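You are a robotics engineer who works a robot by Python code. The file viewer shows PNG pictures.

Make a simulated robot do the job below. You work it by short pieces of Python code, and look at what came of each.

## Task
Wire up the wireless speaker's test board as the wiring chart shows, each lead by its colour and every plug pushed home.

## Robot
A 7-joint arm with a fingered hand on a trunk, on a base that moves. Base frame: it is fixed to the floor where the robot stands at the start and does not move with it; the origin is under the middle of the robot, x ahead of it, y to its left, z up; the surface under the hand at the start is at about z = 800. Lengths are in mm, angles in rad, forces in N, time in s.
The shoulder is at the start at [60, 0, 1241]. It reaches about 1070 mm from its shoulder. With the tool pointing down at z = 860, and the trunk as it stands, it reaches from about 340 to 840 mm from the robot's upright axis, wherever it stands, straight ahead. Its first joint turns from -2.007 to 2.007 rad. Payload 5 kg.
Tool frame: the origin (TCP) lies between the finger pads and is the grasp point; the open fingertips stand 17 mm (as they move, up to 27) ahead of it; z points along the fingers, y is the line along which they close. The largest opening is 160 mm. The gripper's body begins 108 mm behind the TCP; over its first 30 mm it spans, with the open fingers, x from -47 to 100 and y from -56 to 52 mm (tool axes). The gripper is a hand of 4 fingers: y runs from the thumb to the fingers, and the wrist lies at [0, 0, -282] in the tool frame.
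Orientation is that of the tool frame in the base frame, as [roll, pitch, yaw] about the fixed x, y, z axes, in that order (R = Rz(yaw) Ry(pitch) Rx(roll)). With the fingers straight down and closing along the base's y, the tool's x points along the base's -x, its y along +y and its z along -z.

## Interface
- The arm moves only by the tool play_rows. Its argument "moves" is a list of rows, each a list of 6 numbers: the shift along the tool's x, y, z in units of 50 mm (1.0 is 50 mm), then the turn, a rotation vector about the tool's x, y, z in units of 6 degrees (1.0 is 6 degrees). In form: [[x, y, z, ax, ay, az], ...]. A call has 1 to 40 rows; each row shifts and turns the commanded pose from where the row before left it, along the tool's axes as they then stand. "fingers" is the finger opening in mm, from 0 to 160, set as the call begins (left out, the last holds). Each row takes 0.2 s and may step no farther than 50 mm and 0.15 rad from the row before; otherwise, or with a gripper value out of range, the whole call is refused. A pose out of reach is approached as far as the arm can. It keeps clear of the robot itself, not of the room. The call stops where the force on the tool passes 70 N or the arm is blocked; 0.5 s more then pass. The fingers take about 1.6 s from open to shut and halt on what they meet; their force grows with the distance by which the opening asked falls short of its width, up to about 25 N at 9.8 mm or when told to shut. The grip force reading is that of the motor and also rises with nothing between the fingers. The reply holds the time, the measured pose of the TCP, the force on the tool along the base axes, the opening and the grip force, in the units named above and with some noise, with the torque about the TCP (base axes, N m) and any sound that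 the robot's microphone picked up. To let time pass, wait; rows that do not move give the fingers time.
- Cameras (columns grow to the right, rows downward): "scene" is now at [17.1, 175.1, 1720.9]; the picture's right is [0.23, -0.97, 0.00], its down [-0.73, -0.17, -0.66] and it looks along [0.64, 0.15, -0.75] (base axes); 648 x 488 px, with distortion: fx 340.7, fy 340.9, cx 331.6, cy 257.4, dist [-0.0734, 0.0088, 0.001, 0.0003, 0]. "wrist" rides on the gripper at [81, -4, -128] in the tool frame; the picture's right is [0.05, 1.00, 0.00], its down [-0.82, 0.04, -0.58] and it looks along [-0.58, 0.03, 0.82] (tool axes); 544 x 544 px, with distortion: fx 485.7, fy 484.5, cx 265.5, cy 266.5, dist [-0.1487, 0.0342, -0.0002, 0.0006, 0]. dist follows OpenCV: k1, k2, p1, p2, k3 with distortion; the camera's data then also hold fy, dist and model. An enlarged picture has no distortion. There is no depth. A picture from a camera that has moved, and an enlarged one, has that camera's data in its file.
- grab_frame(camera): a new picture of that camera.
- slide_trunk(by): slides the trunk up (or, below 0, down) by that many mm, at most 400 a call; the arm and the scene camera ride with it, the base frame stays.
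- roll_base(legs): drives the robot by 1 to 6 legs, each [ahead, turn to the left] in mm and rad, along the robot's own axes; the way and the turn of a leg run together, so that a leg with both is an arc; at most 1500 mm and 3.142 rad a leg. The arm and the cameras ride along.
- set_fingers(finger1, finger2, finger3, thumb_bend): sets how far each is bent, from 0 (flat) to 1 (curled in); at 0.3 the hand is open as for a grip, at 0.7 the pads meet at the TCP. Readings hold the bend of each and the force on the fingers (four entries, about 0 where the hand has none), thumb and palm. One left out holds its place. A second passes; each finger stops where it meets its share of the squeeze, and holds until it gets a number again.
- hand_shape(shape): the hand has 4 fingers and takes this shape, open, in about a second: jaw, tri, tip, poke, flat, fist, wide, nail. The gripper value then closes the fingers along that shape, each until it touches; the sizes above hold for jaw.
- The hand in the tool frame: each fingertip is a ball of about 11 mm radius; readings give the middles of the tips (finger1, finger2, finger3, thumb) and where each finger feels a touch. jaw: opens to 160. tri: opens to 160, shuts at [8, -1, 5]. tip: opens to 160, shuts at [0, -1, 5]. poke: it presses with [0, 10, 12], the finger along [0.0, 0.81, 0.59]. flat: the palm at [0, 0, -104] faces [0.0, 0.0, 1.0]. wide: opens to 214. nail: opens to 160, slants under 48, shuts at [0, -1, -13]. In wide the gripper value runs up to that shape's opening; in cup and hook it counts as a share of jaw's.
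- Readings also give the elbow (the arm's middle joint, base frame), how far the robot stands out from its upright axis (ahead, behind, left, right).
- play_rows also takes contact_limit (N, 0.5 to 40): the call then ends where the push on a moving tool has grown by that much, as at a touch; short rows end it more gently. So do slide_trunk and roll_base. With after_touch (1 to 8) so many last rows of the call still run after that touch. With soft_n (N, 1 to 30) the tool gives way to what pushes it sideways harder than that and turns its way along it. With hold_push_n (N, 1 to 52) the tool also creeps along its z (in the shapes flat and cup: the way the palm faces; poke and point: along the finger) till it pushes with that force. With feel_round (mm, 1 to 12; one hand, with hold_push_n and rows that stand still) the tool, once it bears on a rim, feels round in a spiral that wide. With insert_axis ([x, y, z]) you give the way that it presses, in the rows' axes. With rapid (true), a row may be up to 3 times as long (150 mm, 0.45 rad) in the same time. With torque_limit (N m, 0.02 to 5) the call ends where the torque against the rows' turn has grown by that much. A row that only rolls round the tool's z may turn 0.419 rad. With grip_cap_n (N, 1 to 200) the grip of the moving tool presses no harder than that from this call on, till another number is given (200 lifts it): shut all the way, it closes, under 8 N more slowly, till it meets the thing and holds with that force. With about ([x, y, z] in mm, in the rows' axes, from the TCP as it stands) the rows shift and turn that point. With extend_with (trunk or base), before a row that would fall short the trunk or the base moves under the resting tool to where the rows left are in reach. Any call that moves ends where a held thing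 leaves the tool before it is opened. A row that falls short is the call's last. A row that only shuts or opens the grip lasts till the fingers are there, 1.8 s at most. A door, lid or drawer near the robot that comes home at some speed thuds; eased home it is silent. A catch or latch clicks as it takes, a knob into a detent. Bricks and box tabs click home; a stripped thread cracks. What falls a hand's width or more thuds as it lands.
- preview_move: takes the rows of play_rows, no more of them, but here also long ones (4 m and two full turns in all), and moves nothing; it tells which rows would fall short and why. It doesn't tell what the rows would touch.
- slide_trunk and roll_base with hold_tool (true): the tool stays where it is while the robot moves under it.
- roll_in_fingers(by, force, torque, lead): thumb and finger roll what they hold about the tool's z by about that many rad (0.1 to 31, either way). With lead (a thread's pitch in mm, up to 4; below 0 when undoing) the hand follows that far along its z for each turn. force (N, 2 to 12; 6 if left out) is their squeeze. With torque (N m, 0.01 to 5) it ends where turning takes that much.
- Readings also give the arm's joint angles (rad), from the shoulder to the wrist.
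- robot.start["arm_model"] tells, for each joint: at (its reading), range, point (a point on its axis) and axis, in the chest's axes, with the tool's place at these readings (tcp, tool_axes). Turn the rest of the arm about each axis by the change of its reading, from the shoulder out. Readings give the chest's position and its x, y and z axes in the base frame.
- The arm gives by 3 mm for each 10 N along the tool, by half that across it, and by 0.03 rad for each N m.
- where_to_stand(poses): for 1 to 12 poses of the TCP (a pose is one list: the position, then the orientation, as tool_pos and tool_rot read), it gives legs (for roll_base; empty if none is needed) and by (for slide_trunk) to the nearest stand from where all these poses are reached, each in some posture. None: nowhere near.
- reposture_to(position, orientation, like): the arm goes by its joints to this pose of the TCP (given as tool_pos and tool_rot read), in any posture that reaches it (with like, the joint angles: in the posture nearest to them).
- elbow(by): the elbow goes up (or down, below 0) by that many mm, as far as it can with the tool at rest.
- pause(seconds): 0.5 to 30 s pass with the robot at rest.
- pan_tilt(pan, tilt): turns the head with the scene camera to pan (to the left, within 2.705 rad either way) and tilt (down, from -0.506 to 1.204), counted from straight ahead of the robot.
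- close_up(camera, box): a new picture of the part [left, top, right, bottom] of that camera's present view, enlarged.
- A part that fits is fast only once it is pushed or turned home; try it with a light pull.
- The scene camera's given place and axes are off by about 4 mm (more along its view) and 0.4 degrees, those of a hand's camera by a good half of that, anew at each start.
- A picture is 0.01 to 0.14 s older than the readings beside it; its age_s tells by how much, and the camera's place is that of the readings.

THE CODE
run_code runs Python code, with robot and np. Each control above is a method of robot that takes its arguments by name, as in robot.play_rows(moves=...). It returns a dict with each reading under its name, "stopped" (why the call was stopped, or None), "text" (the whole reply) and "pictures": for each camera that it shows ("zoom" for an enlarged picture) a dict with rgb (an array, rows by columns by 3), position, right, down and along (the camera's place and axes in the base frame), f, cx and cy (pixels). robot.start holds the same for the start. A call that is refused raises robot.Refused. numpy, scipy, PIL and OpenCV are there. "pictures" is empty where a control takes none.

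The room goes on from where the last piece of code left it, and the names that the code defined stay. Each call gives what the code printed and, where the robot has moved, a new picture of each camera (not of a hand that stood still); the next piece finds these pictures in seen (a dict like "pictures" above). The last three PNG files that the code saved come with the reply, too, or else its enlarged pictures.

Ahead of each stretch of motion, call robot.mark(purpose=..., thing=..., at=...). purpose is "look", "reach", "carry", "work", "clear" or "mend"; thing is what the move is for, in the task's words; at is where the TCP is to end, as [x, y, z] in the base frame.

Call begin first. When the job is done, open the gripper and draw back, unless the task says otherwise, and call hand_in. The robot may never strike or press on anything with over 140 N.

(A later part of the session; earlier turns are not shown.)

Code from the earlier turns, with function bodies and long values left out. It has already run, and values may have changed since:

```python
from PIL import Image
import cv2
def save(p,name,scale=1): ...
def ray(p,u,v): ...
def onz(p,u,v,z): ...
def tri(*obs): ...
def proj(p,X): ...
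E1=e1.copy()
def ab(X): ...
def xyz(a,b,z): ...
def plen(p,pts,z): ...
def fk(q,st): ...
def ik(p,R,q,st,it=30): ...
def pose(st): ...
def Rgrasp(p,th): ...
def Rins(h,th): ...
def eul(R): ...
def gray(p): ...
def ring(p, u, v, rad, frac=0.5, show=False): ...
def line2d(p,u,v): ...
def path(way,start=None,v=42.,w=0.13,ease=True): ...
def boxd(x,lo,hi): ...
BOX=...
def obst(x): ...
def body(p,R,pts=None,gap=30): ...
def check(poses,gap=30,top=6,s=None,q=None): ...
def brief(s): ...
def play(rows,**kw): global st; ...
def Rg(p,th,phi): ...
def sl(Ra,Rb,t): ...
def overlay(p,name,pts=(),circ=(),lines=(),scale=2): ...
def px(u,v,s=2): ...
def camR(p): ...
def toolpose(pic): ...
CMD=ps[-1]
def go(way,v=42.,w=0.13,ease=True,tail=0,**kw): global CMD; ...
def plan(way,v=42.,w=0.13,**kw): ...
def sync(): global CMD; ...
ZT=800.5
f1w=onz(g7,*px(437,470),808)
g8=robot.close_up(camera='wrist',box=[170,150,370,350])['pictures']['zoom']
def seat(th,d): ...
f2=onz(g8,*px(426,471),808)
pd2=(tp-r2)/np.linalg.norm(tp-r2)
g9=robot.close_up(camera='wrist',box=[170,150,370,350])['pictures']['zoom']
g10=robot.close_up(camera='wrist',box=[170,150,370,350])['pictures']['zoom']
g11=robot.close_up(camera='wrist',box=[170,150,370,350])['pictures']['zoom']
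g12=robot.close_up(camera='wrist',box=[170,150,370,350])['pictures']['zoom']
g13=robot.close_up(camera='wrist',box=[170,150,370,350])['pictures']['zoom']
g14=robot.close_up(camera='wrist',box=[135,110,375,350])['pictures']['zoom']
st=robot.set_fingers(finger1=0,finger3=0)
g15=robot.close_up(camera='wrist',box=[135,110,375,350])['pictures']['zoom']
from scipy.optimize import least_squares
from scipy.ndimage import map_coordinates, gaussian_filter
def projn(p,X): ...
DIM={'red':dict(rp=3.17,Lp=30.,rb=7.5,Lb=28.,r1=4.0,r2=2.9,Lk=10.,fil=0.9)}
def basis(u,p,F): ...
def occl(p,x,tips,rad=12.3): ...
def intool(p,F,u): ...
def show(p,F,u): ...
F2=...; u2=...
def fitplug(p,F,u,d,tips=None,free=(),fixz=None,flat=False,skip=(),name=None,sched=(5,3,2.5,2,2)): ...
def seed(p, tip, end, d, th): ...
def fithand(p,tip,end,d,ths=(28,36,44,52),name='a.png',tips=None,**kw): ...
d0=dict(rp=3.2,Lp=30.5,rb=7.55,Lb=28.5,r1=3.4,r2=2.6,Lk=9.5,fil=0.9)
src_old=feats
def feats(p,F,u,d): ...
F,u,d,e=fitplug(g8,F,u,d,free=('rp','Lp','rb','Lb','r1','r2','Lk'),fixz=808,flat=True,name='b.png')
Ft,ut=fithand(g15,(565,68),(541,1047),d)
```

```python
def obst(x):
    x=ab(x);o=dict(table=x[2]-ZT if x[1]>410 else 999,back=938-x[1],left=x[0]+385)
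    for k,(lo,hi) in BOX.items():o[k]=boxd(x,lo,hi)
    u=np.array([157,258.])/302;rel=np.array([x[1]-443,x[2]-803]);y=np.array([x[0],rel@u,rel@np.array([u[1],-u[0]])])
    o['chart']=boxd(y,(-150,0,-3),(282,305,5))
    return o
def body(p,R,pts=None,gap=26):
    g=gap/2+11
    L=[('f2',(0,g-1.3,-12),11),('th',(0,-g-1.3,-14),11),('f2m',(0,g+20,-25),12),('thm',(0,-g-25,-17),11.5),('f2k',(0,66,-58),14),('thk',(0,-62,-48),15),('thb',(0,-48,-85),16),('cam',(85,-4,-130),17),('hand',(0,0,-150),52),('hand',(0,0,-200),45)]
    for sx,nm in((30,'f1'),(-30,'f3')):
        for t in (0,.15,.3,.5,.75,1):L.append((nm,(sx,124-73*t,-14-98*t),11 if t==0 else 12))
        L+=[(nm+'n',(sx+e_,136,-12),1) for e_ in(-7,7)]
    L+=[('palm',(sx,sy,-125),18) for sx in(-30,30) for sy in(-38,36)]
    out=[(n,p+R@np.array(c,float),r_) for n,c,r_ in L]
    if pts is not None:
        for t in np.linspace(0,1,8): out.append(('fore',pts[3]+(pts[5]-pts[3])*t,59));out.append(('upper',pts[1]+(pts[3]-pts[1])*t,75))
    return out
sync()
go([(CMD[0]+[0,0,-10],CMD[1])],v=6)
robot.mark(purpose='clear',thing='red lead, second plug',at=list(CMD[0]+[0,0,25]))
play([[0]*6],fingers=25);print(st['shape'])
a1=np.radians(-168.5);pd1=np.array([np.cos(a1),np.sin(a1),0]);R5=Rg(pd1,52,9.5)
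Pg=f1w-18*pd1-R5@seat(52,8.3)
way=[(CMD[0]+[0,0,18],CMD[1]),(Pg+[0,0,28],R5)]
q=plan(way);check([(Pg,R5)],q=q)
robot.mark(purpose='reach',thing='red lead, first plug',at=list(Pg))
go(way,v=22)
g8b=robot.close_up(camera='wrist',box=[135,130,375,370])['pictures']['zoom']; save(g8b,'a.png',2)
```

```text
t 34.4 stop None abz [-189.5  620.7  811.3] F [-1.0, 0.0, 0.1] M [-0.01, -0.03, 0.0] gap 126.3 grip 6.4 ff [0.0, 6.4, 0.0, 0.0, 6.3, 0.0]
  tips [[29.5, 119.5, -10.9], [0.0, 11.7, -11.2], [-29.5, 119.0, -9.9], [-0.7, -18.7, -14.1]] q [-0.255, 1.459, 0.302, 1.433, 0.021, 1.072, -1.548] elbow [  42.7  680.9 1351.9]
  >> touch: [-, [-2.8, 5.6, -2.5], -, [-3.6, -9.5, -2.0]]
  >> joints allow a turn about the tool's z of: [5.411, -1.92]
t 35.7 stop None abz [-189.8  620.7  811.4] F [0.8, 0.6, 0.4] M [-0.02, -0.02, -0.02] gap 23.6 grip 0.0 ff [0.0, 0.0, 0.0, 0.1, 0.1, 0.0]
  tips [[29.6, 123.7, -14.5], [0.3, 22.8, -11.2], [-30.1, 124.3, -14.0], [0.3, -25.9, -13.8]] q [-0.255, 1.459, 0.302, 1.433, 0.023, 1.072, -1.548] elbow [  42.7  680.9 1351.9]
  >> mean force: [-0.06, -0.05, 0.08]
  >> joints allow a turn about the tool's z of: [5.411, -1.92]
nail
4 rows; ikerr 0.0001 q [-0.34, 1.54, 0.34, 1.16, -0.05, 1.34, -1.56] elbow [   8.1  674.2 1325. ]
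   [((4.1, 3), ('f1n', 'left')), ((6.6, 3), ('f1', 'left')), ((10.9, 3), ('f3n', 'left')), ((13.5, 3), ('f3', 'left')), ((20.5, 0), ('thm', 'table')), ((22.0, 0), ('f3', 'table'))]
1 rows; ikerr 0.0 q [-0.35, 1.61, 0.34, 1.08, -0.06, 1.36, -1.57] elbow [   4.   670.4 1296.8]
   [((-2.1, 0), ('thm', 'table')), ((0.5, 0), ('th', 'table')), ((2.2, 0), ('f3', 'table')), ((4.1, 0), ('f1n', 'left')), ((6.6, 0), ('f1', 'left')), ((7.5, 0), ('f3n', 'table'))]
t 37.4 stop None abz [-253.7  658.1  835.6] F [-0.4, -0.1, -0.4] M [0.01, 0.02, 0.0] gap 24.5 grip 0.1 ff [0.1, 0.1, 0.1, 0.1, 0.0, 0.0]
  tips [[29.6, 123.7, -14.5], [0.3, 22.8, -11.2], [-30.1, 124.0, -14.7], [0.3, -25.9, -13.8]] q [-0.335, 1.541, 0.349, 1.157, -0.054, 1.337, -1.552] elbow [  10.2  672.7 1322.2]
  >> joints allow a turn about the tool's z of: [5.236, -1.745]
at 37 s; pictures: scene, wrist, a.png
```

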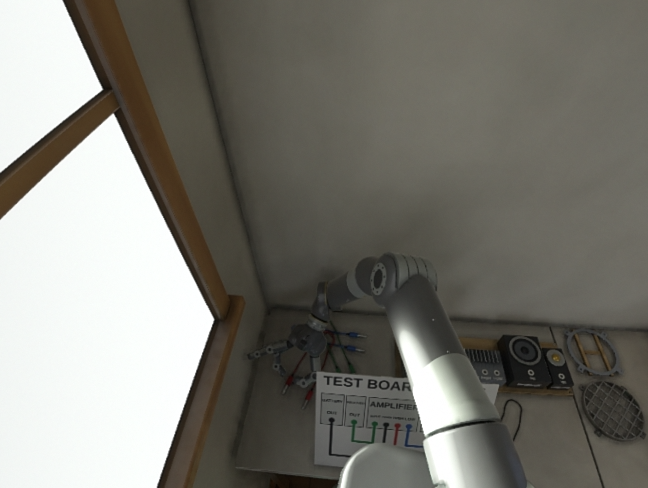

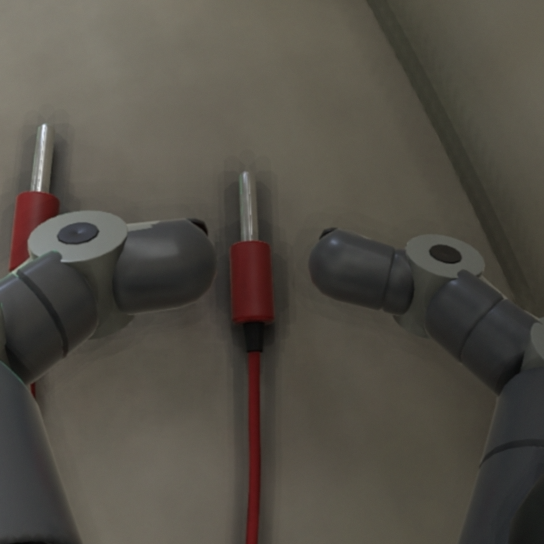

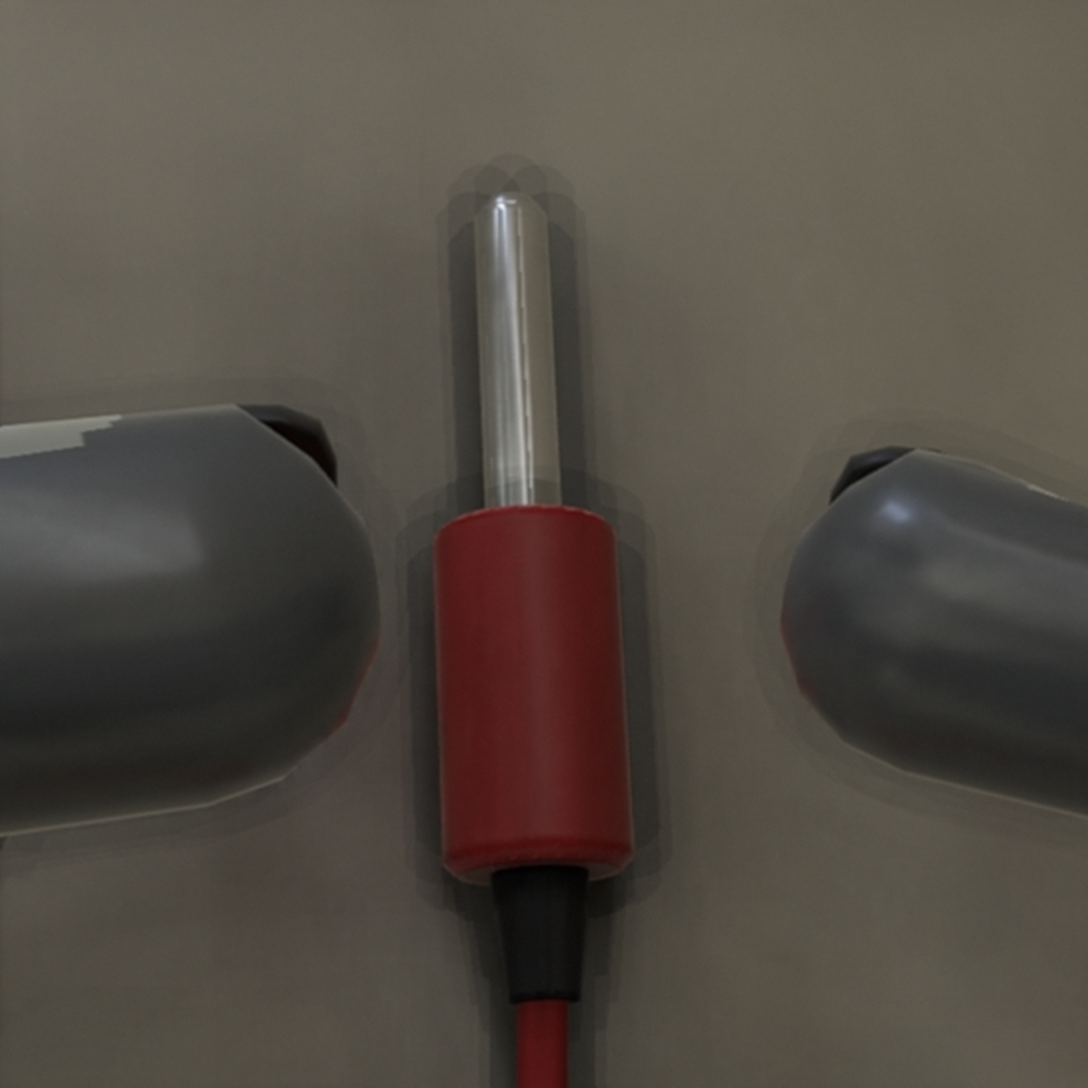

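```python
def lying(g,tip,end,d,z,name='b.png',**kw):
    t=onz(g,*px(*tip),z);e=onz(g,*px(*end),z);u=(t-e)/np.linalg.norm(t-e);L=d['Lp']+d['Lb']+d['Lk']
    F=(t+e)/2+u*(L/2-d['Lp']);F,u,_,er=fitplug(g,F,u,d,fixz=z,flat=True,name=name,**kw);print('len %.1f/%.1f'%(np.linalg.norm(t-e),L),er,ab(F),'yaw %.1f'%np.degrees(np.arctan2(u[1],u[0])));return F,u
def touchdown(Pg,R):
    sync();go([(Pg+[0,0,4],R)],v=12)
    go([(Pg+[0,0,-7],R)],v=1.7,ease=False,contact_limit=3);print(ab(sync()[0]),ab(Pg))
F,u=lying(g8b,(510,191),(545,1000),DIM['red'],808)
a1=np.radians(-167.5);pd1=np.array([np.cos(a1),np.sin(a1),0]);R5=Rg(pd1,52,9.0)
Pg=F-19*u-R5@seat(52,8.3);check([(Pg,R5)])
touchdown(Pg,R5)
if st['stopped'] and abs(CMD[0][2]-Pg[2])<3:
    play([[0]*6]*2,fingers=0,grip_cap_n=6)
g10=robot.close_up(camera='wrist',box=[135,110,375,350])['pictures']['zoom']; save(g10,'a.png',2)
```

```text
len 69.4/69.5 (0.347, 119) [-256.5  650.7  808. ] yaw -163.7
1 rows; ikerr 0.0001 q [-0.36, 1.62, 0.34, 1.05, -0.09, 1.39, -1.57] elbow [   0.9  668.9 1293. ]
   [((-1.6, 0), ('thm', 'table')), ((0.8, 0), ('th', 'table')), ((1.1, 0), ('f3', 'table')), ((3.4, 0), ('f1n', 'left')), ((6.0, 0), ('f1', 'left')), ((6.3, 0), ('f3n', 'table'))]
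t 38.4 stop None abz [-256.   658.   813.6] F [0.3, -0.6, -0.3] M [0.03, -0.02, 0.0] gap 24.5 grip 0.1 ff [0.1, 0.0, 0.0, 0.0, 0.0, 0.1]
  tips [[29.6, 123.7, -14.5], [0.3, 22.8, -11.2], [-30.1, 124.0, -14.7], [0.3, -25.9, -13.8]] q [-0.363, 1.609, 0.34, 1.058, -0.084, 1.389, -1.56] elbow [   1.5  671.  1293.6]
  >> joints allow a turn about the tool's z of: [5.236, -1.745]
t 40.0 stop stopped in row 5: the force on the tool changed by as much as was asked; the commanded pose now lies on the row's line, as far along as the tool got abz [-257.4  659.8  808.8] F [0.0, -0.5, 1.1] M [-0.06, -0.03, 0.01] gap 24.5 grip 0.1 ff [0.0, 0.0, 0.0, 0.1, 1.3, 0.0]
  tips [[29.6, 123.7, -14.5], [0.3, 22.8, -11.2], [-30.1, 124.0, -14.7], [0.4, -24.7, -13.9]] q [-0.367, 1.621, 0.339, 1.04, -0.087, 1.395, -1.56] elbow [  -1.1  664.8 1292.5]
  >> touch: [-, -, -, [-11.1, -50.0, -11.7]]
  >> joints allow a turn about the tool's z of: [5.236, -1.745]
  >> stopped in row 5: the force on the tool changed by as much as was asked; the commanded pose now lies on the row's line, as far along as the tool got
[-258.9  658.8  808.5] [-255.9  659.2  808. ]
t 41.5 stop None abz [-257.3  659.6  809. ] F [0.6, 0.5, 1.4] M [0.16, 0.01, 0.0] gap 6.7 grip 4.2 ff [0.0, 3.4, 1.5, 0.0, 3.3, 0.1]
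  tips [[30.5, 115.3, -6.7], [-0.8, 11.8, -12.3], [-29.7, 117.2, -9.5], [-0.5, -17.6, -14.3]] q [-0.363, 1.62, 0.34, 1.044, -0.086, 1.389, -1.564] elbow [   2.6  668.8 1292.9]
  >> mean force: [0.06, -0.19, 0.66]
  >> touch: [-, [-3.7, 4.7, -5.3], [-38.5, 115.9, -2.6], [-3.2, -9.1, -4.0]]
  >> joints allow a turn about the tool's z of: [5.236, -1.745]
at 41 s; pictures: scene, wrist, b.png, a.png
```

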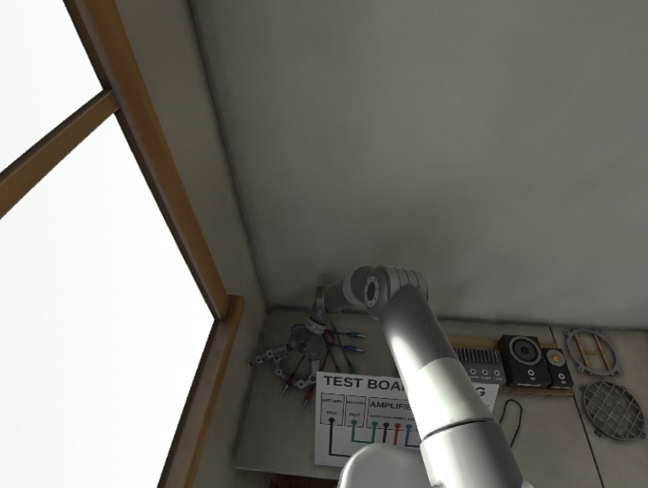

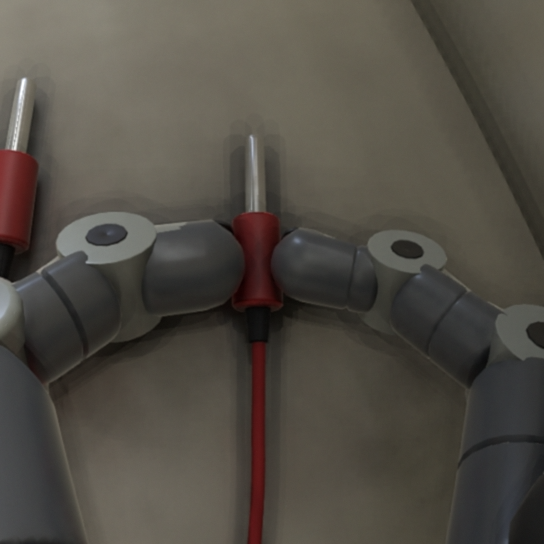

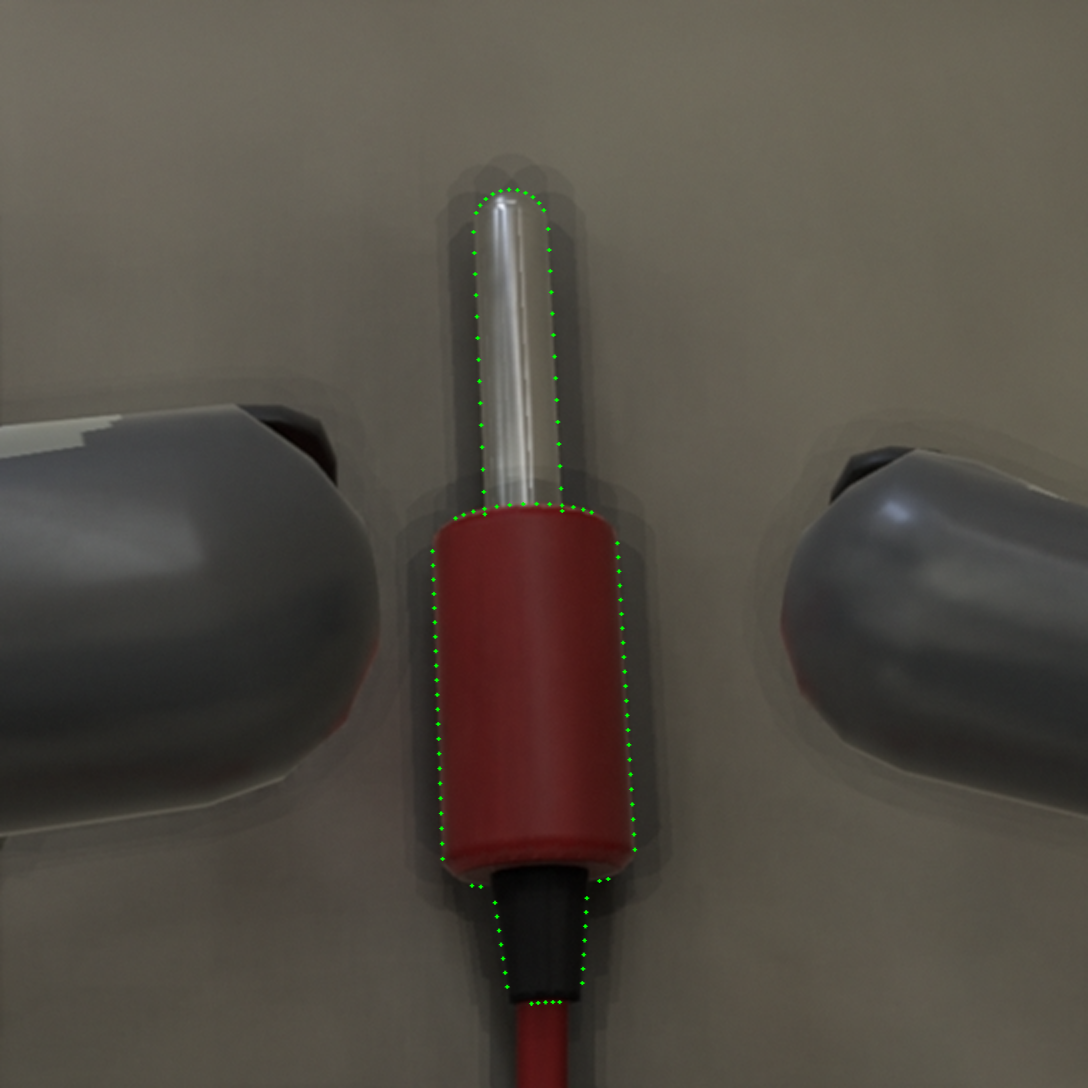

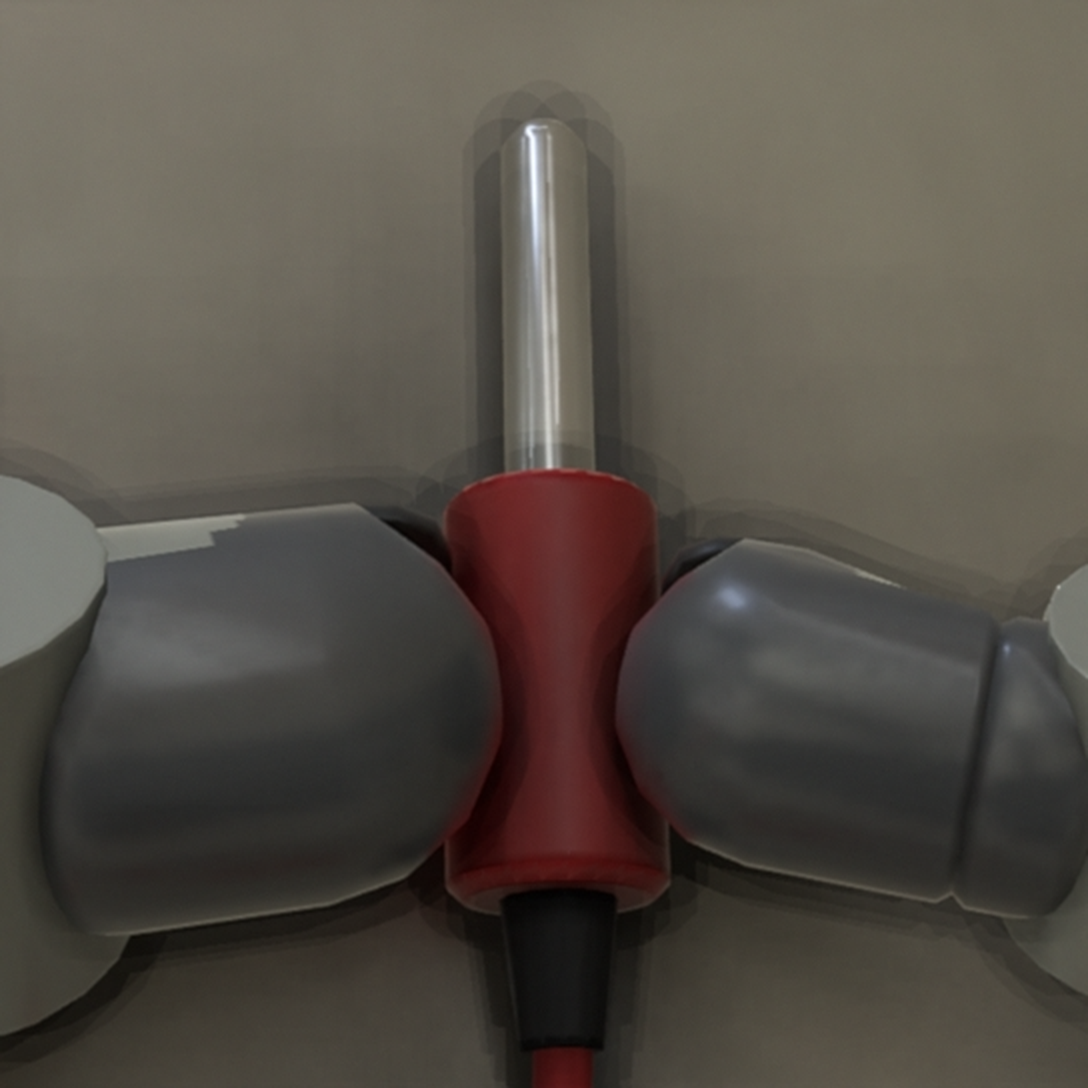

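```python
sync();P5=CMD[0].copy()
robot.mark(purpose='carry',thing='red lead, first plug, to HIGH',at=list(xyz(329,712,875)))
go([(P5+[0,0,12]+E1*2,R5),(P5+[0,0,35]+E1*12,R5)],v=9,fingers=0,grip_cap_n=16)
if not st['stopped']:
    Ra=Rg(xyz(-0.45,-0.9,0),35,4)
    way=[(xyz(-205,690,915),sl(R5,Ra,.5)),(xyz(-130,720,1000),Ra)]
    plan(way);go(way,v=25)
g11=robot.close_up(camera='wrist',box=[135,110,375,350])['pictures']['zoom']; save(g11,'a.png',2)
zh=robot.close_up(camera='scene',box=[270,290,390,410])['pictures']['zoom']; save(zh,'c.png',1.5)
```

```text
t 43.0 stop None abz [-245.6  659.4  843.7] F [-0.2, 0.3, -0.1] M [0.01, 0.0, -0.04] gap 4.4 grip 7.0 ff [0.0, 6.7, 0.1, 0.0, 6.7, 0.1]
  tips [[29.6, 96.7, 4.6], [0.2, 11.5, -10.7], [-30.1, 94.4, 4.5], [-0.3, -17.5, -13.3]] q [-0.326, 1.52, 0.344, 1.169, -0.079, 1.365, -1.557] elbow [  12.9  675.  1333. ]
  >> touch: [-, [-2.7, 4.7, -2.6], -, [-3.1, -9.0, -3.4]]
  >> joints allow a turn about the tool's z of: [5.411, -1.745]
6 rows; ikerr 0.0001 q [-0.2, 0.97, 0.25, 1.64, -0.05, 1.19, -1.4] elbow [  66.9  635.2 1537.9]
   [((20.1, 2), ('fore', 'back')), ((20.9, 0), ('f1n', 'left')), ((23.6, 0), ('f1', 'left')), ((29.2, 0), ('f3n', 'left')), ((31.9, 0), ('f3', 'left')), ((52.4, 0), ('thm', 'table'))]
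t 45.5 stop None abz [-129.2  720.3  999.1] F [-0.2, 0.1, -0.9] M [-0.01, 0.04, 0.02] gap 4.3 grip 7.8 ff [0.1, 6.4, 0.0, 0.0, 6.4, 0.1]
  tips [[29.9, 95.1, 4.3], [0.2, 11.5, -10.7], [-30.1, 94.4, 4.5], [-0.3, -17.5, -13.3]] q [-0.206, 0.967, 0.243, 1.632, -0.049, 1.194, -1.408] elbow [  69.6  633.5 1535.3]
  >> touch: [-, [-3.0, 5.5, -2.0], -, [-3.2, -8.8, -2.5]]
  >> joints allow a turn about the tool's z of: [5.934, -2.094]
at 45 s; pictures: scene, wrist, a.png, c.png
```

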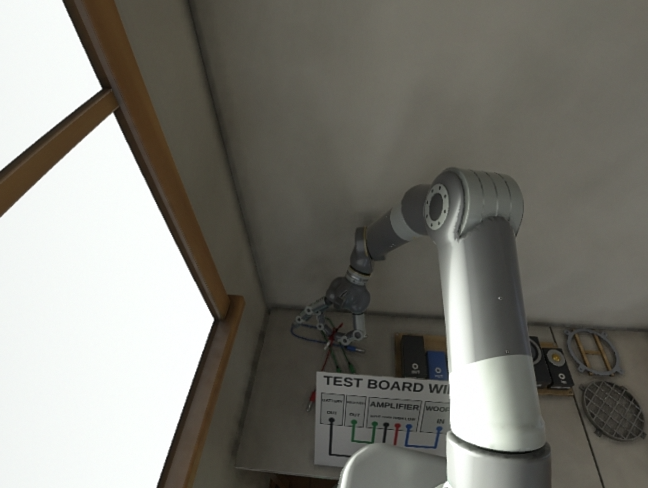

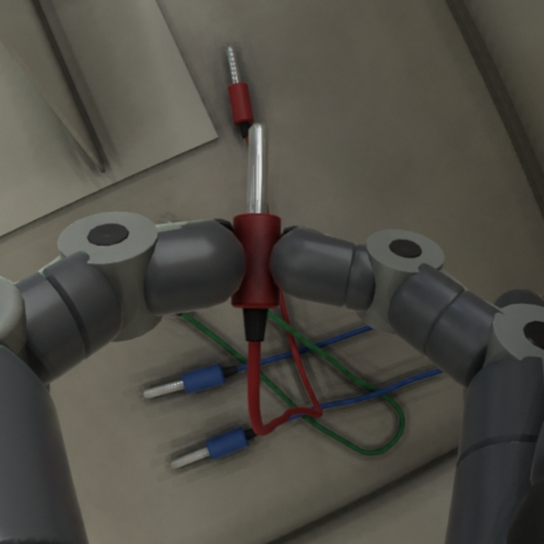

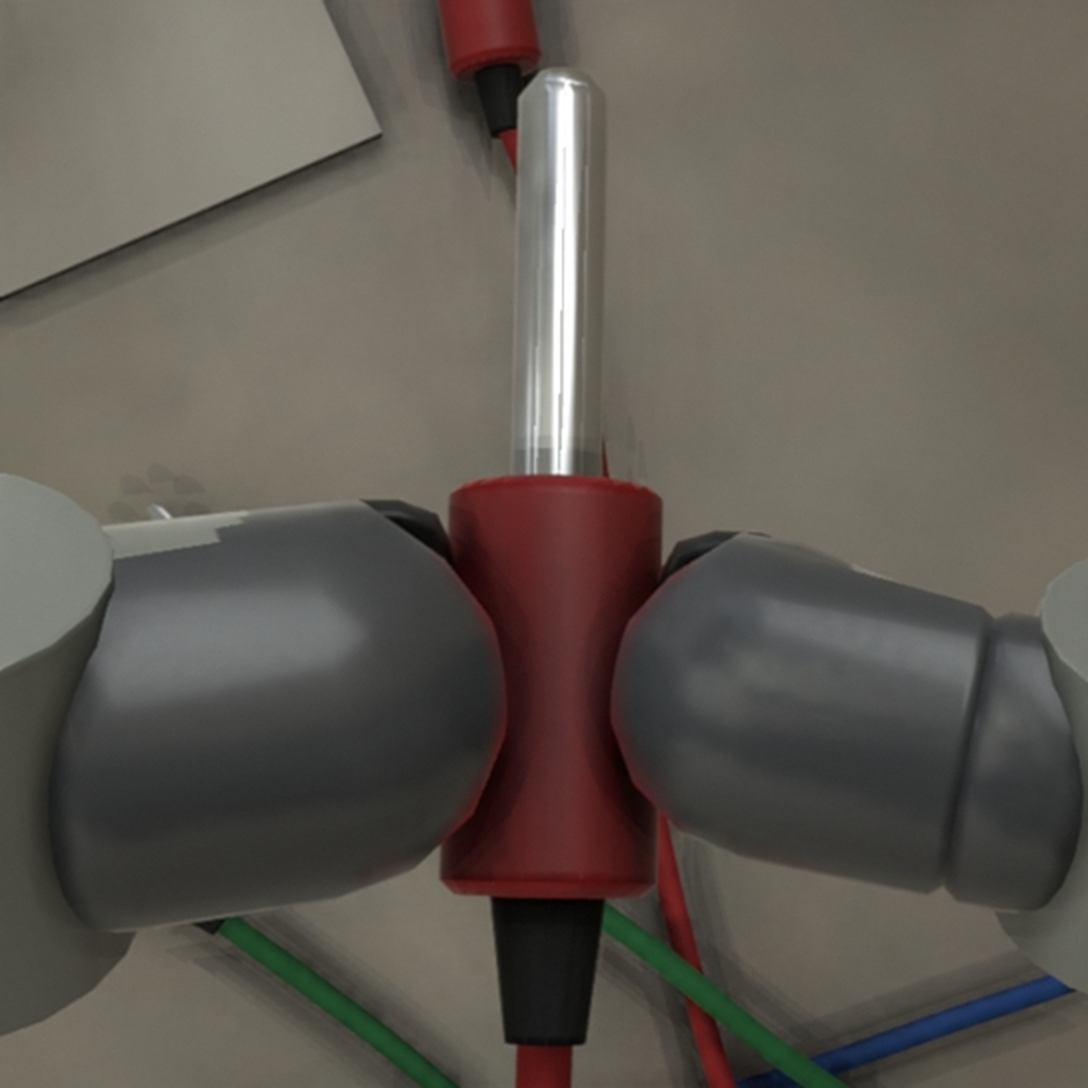

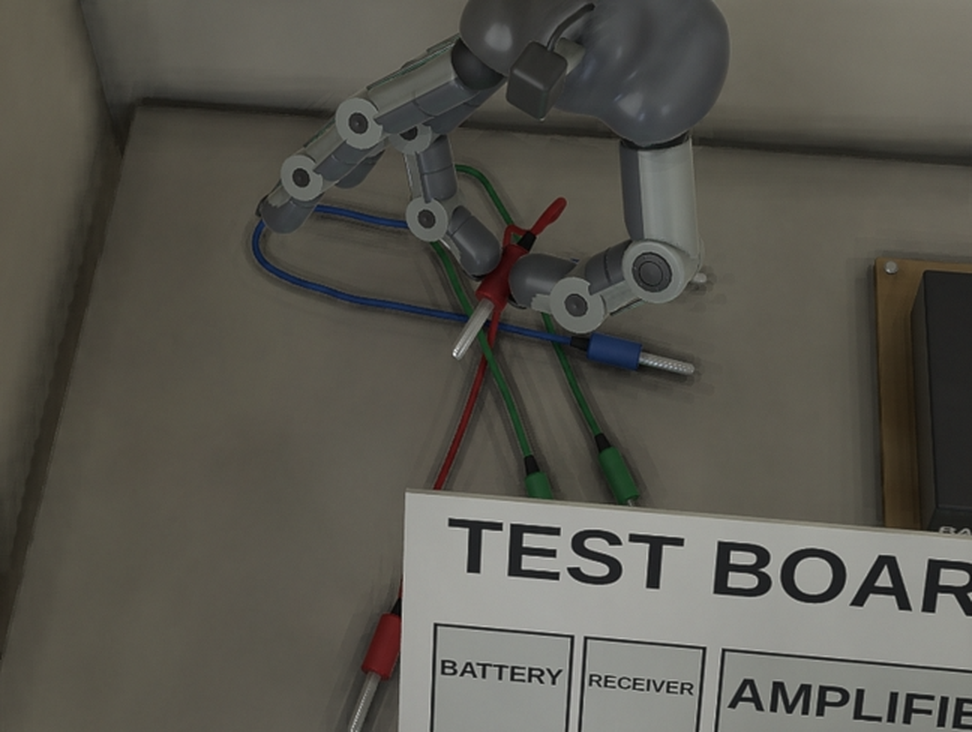

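```python
Ft,ut=fithand(g11,(565,68),(541,1047),DIM['red'],ths=(36,42,48),name='b.png')
sync()
Rb=Rg(xyz(-0.7,-0.7,0),15,0)
way=[(xyz(-85,760,1200),Rb)]
plan(way);go(way,v=25)
zh=robot.close_up(camera='scene',box=[270,290,390,410])['pictures']['zoom']; save(zh,'c.png',1.5)
```

```text
36 (0.303, 91)  tool F [5.94, -3.26, 5.57] theta 39.1 yaw -1.3 | world [-129.6  711.7  998.8] u [-43.  -90.   -6.8]
42 (0.297, 90)  tool F [5.94, -3.26, 5.57] theta 39.2 yaw -1.3 | world [-129.6  711.7  998.8] u [-43.  -90.   -6.9]
48 (0.421, 84)  tool F [8.25, -3.31, 3.29] theta 46.4 yaw -1.2 | world [-129.6  711.1 1001.9] u [-43.3 -88.1 -19.2]
6 rows; ikerr 0.0001 q [-0.32, 0.44, 0.09, 1.8, -0.12, 1.23, -0.99] elbow [  60.4  490.9 1683.1]
   [((24.9, 0), ('fore', 'back')), ((53.4, 5), ('f3n', 'back')), ((56.3, 5), ('f3', 'back')), ((76.5, 0), ('hand', 'back')), ((91.2, 5), ('palm', 'back')), ((94.3, 5), ('f1n', 'back'))]
t 47.9 stop None abz [ -86.6  759.2 1201.2] F [-0.1, 0.3, 0.0] M [0.01, 0.0, -0.02] gap 4.3 grip 7.3 ff [0.0, 6.4, 0.1, 0.0, 6.4, 0.0]
  tips [[29.9, 95.1, 4.3], [0.2, 11.5, -10.7], [-29.9, 93.7, 4.0], [-0.3, -17.5, -13.3]] q [-0.311, 0.431, 0.11, 1.803, -0.14, 1.229, -0.962] elbow [  62.9  489.4 1684.6]
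  >> touch: [-, [-1.2, 5.1, -1.3], -, [-0.7, -8.6, -1.3]]
  >> joints allow a turn about the tool's z of: [5.585, -2.618]
at 48 s; pictures: scene, wrist, b.png, c.png
```

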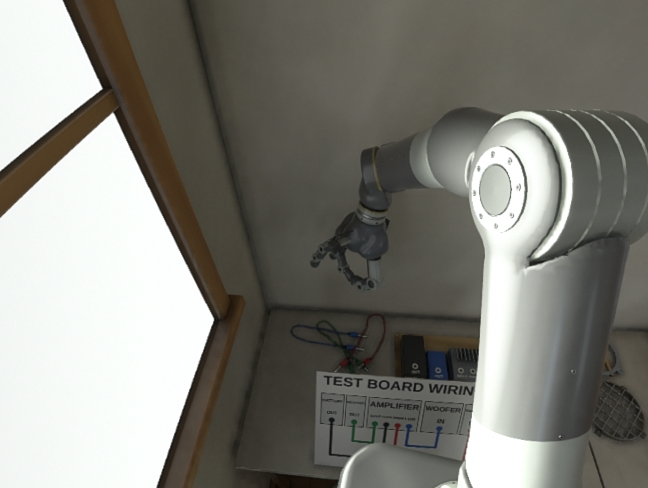

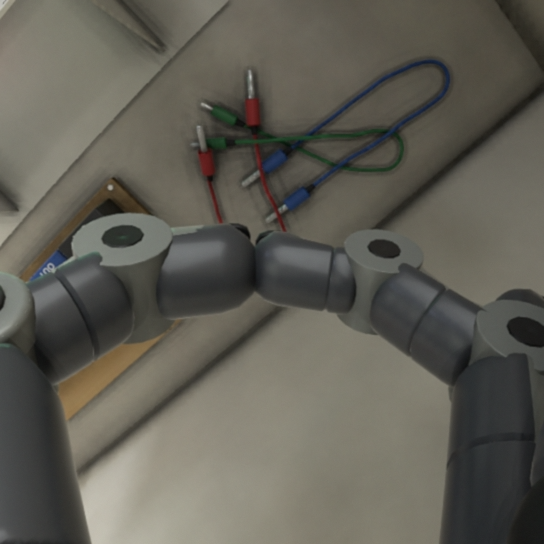

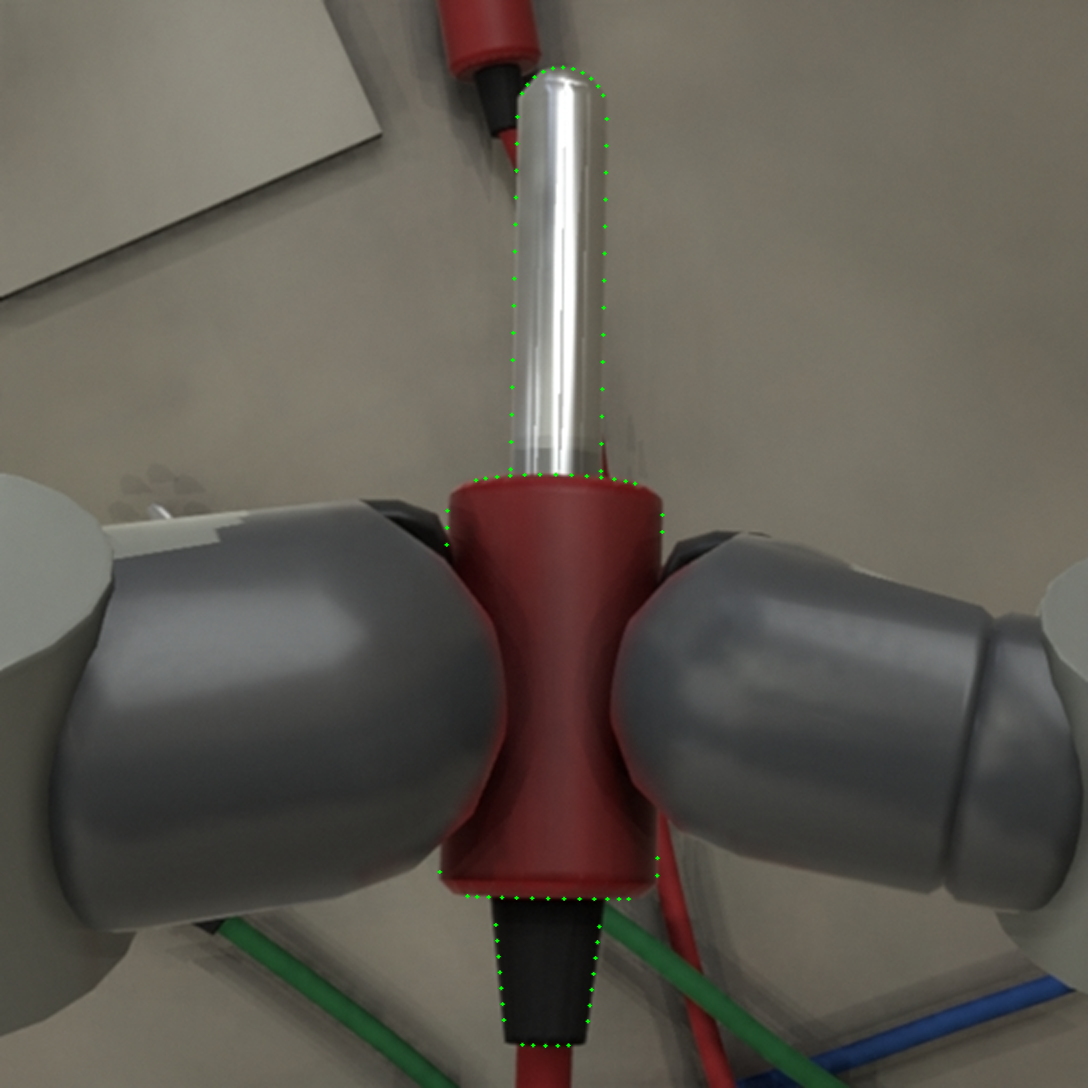

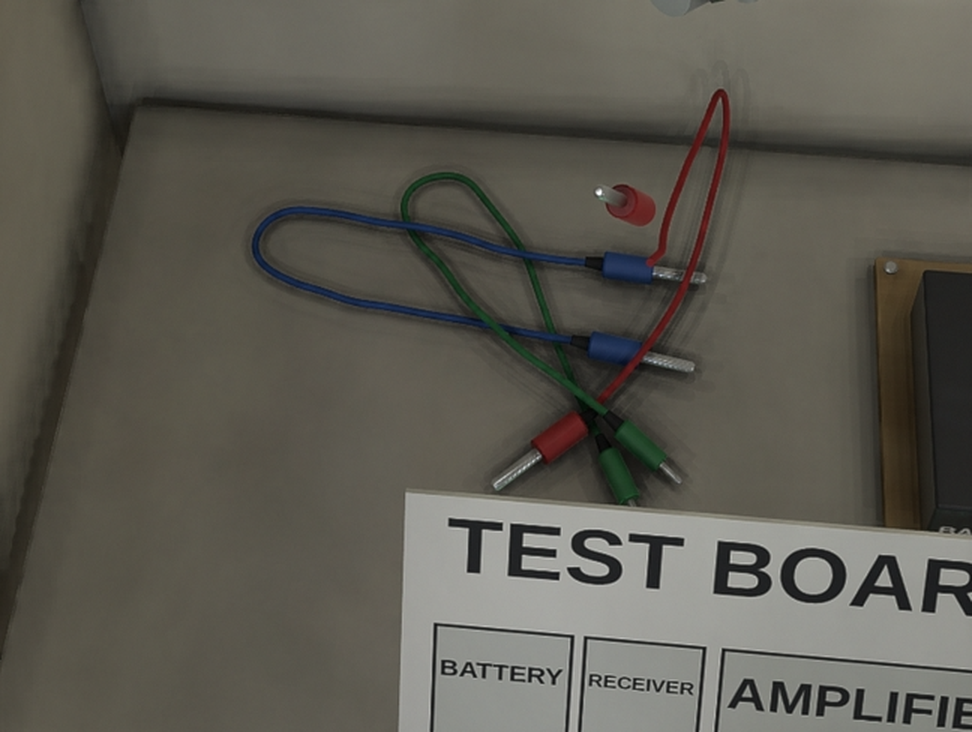

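```python
st=robot.pause(seconds=1.0);brief(st)
zh=robot.close_up(camera='scene',box=[290,295,410,395])['pictures']['zoom']; save(zh,'c.png',1.5)
gw=robot.close_up(camera='wrist',box=[130,20,400,290])['pictures']['zoom']; save(gw,'a.png',2)
```

```text
t 51.0 stop None abz [ -86.   760.3 1199.3] F [-0.4, 0.7, 0.1] M [-0.01, 0.0, 0.0] gap 0.0 grip 16.1 ff [0.0, 0.1, 0.0, 0.1, 0.0, 0.0]
  tips [[29.9, 95.1, 4.3], [-0.4, 5.4, -14.0], [-29.9, 95.6, 4.3], [-0.8, -11.6, -15.1]] q [-0.311, 0.433, 0.11, 1.801, -0.14, 1.23, -0.962] elbow [  64.4  491.2 1682.6]
  >> mean force: [0.12, 0.18, 0.02]
at 51 s; pictures: scene, wrist, c.png, a.png
```

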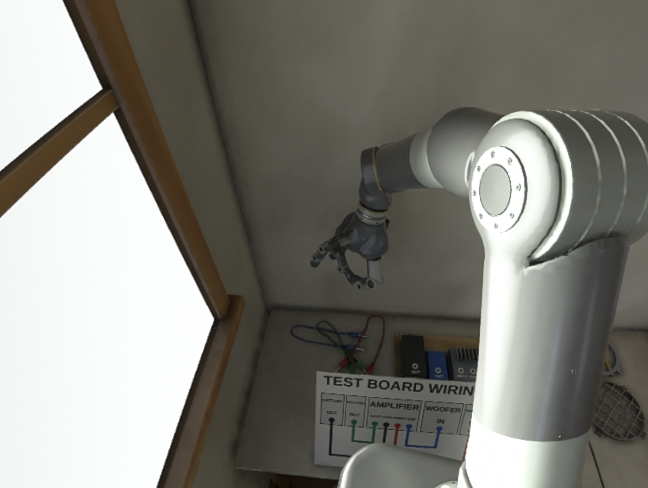

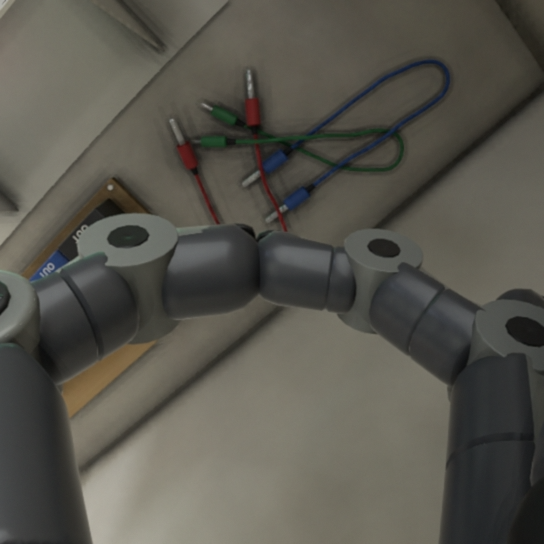

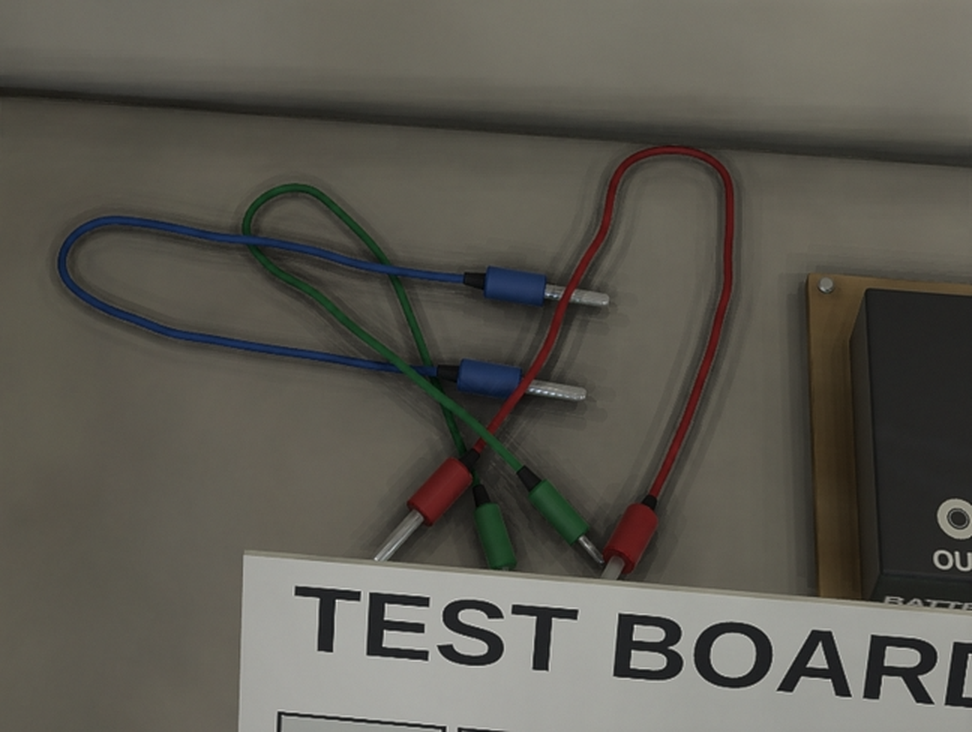

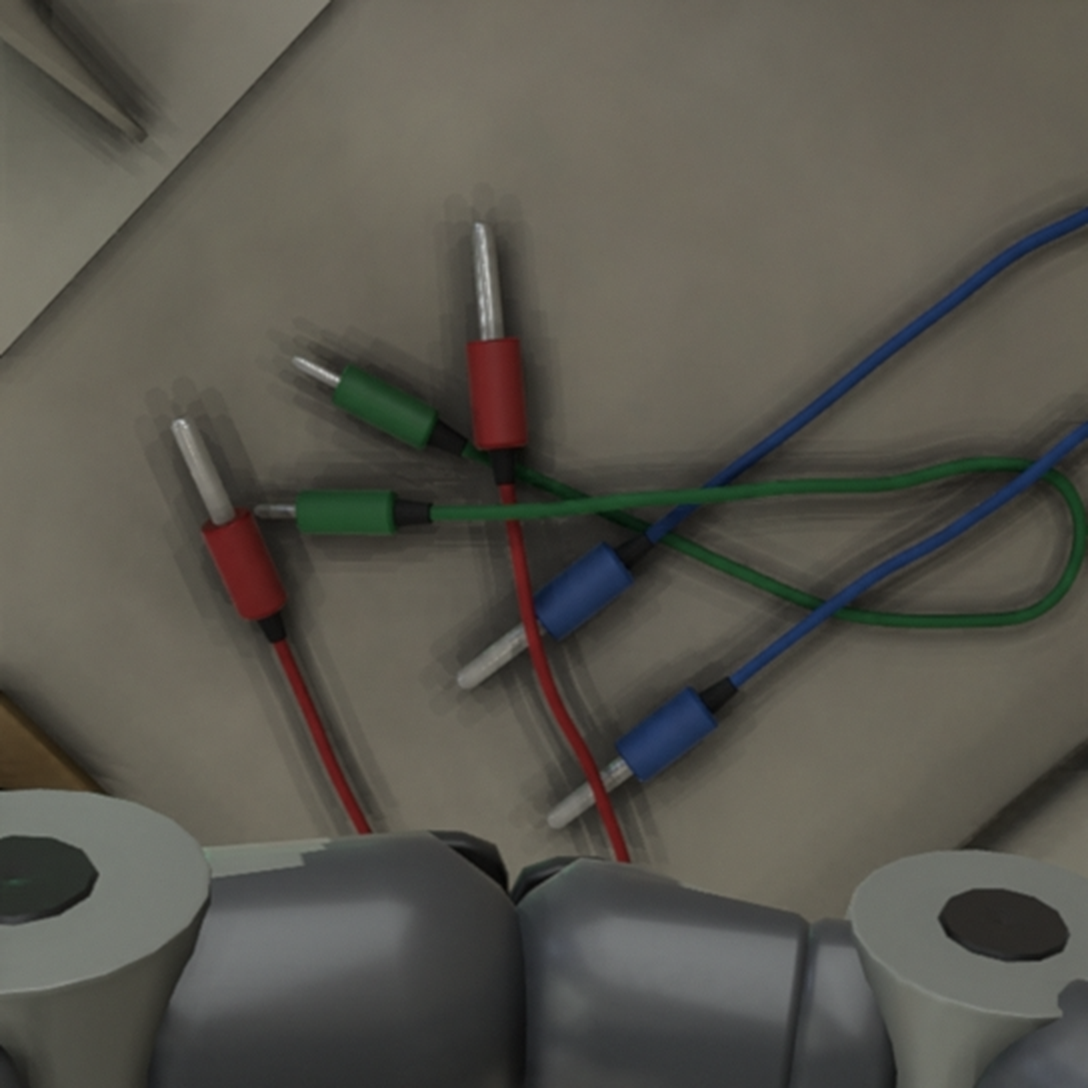

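```python
robot.mark(purpose='mend',thing='red lead, first plug',at=list(pose(st)[0]))
for b_ in (0.74,0.84,0.94):
    st=robot.set_fingers(finger3=b_);print(b_,st['time'],st['bend'],st['fingertips'][2])
    for k in range(3):
        if abs(st['bend'][2]-b_)<0.015:break
        st=robot.pause(seconds=0.5);print('   ',st['time'],st['bend'],st['fingertips'][2])
zh=robot.close_up(camera='scene',box=[300,190,420,300])['pictures']['zoom']; save(zh,'c.png',1.5)
```

```text
0.74 52.3 [0.27, 0.77, 0.41, 0.87] [-30.0, 66.0, 12.8]
    52.8 [0.27, 0.76, 0.49, 0.9] [-30.0, 50.3, 14.9]
    53.3 [0.27, 0.76, 0.56, 0.6] [-29.7, 34.7, 13.9]
    53.8 [0.27, 0.76, 0.64, 0.6] [-30.6, 19.9, 11.0]
0.84 55.1 [0.27, 0.76, 0.76, 0.6] [-30.3, -4.9, -0.6]
    55.6 [0.27, 0.76, 0.79, 0.6] [-30.6, -8.3, -6.0]
    56.1 [0.27, 0.76, 0.81, 0.6] [-29.9, -10.6, -11.0]
    56.6 [0.27, 0.76, 0.83, 0.6] [-29.2, -13.4, -16.9]
0.94 57.9 [0.27, 0.76, 0.91, 0.6] [-29.9, -23.2, -30.7]
    58.4 [0.27, 0.76, 0.93, 0.6] [-29.4, -23.9, -36.3]
at 58 s; pictures: scene, wrist, c.png
```

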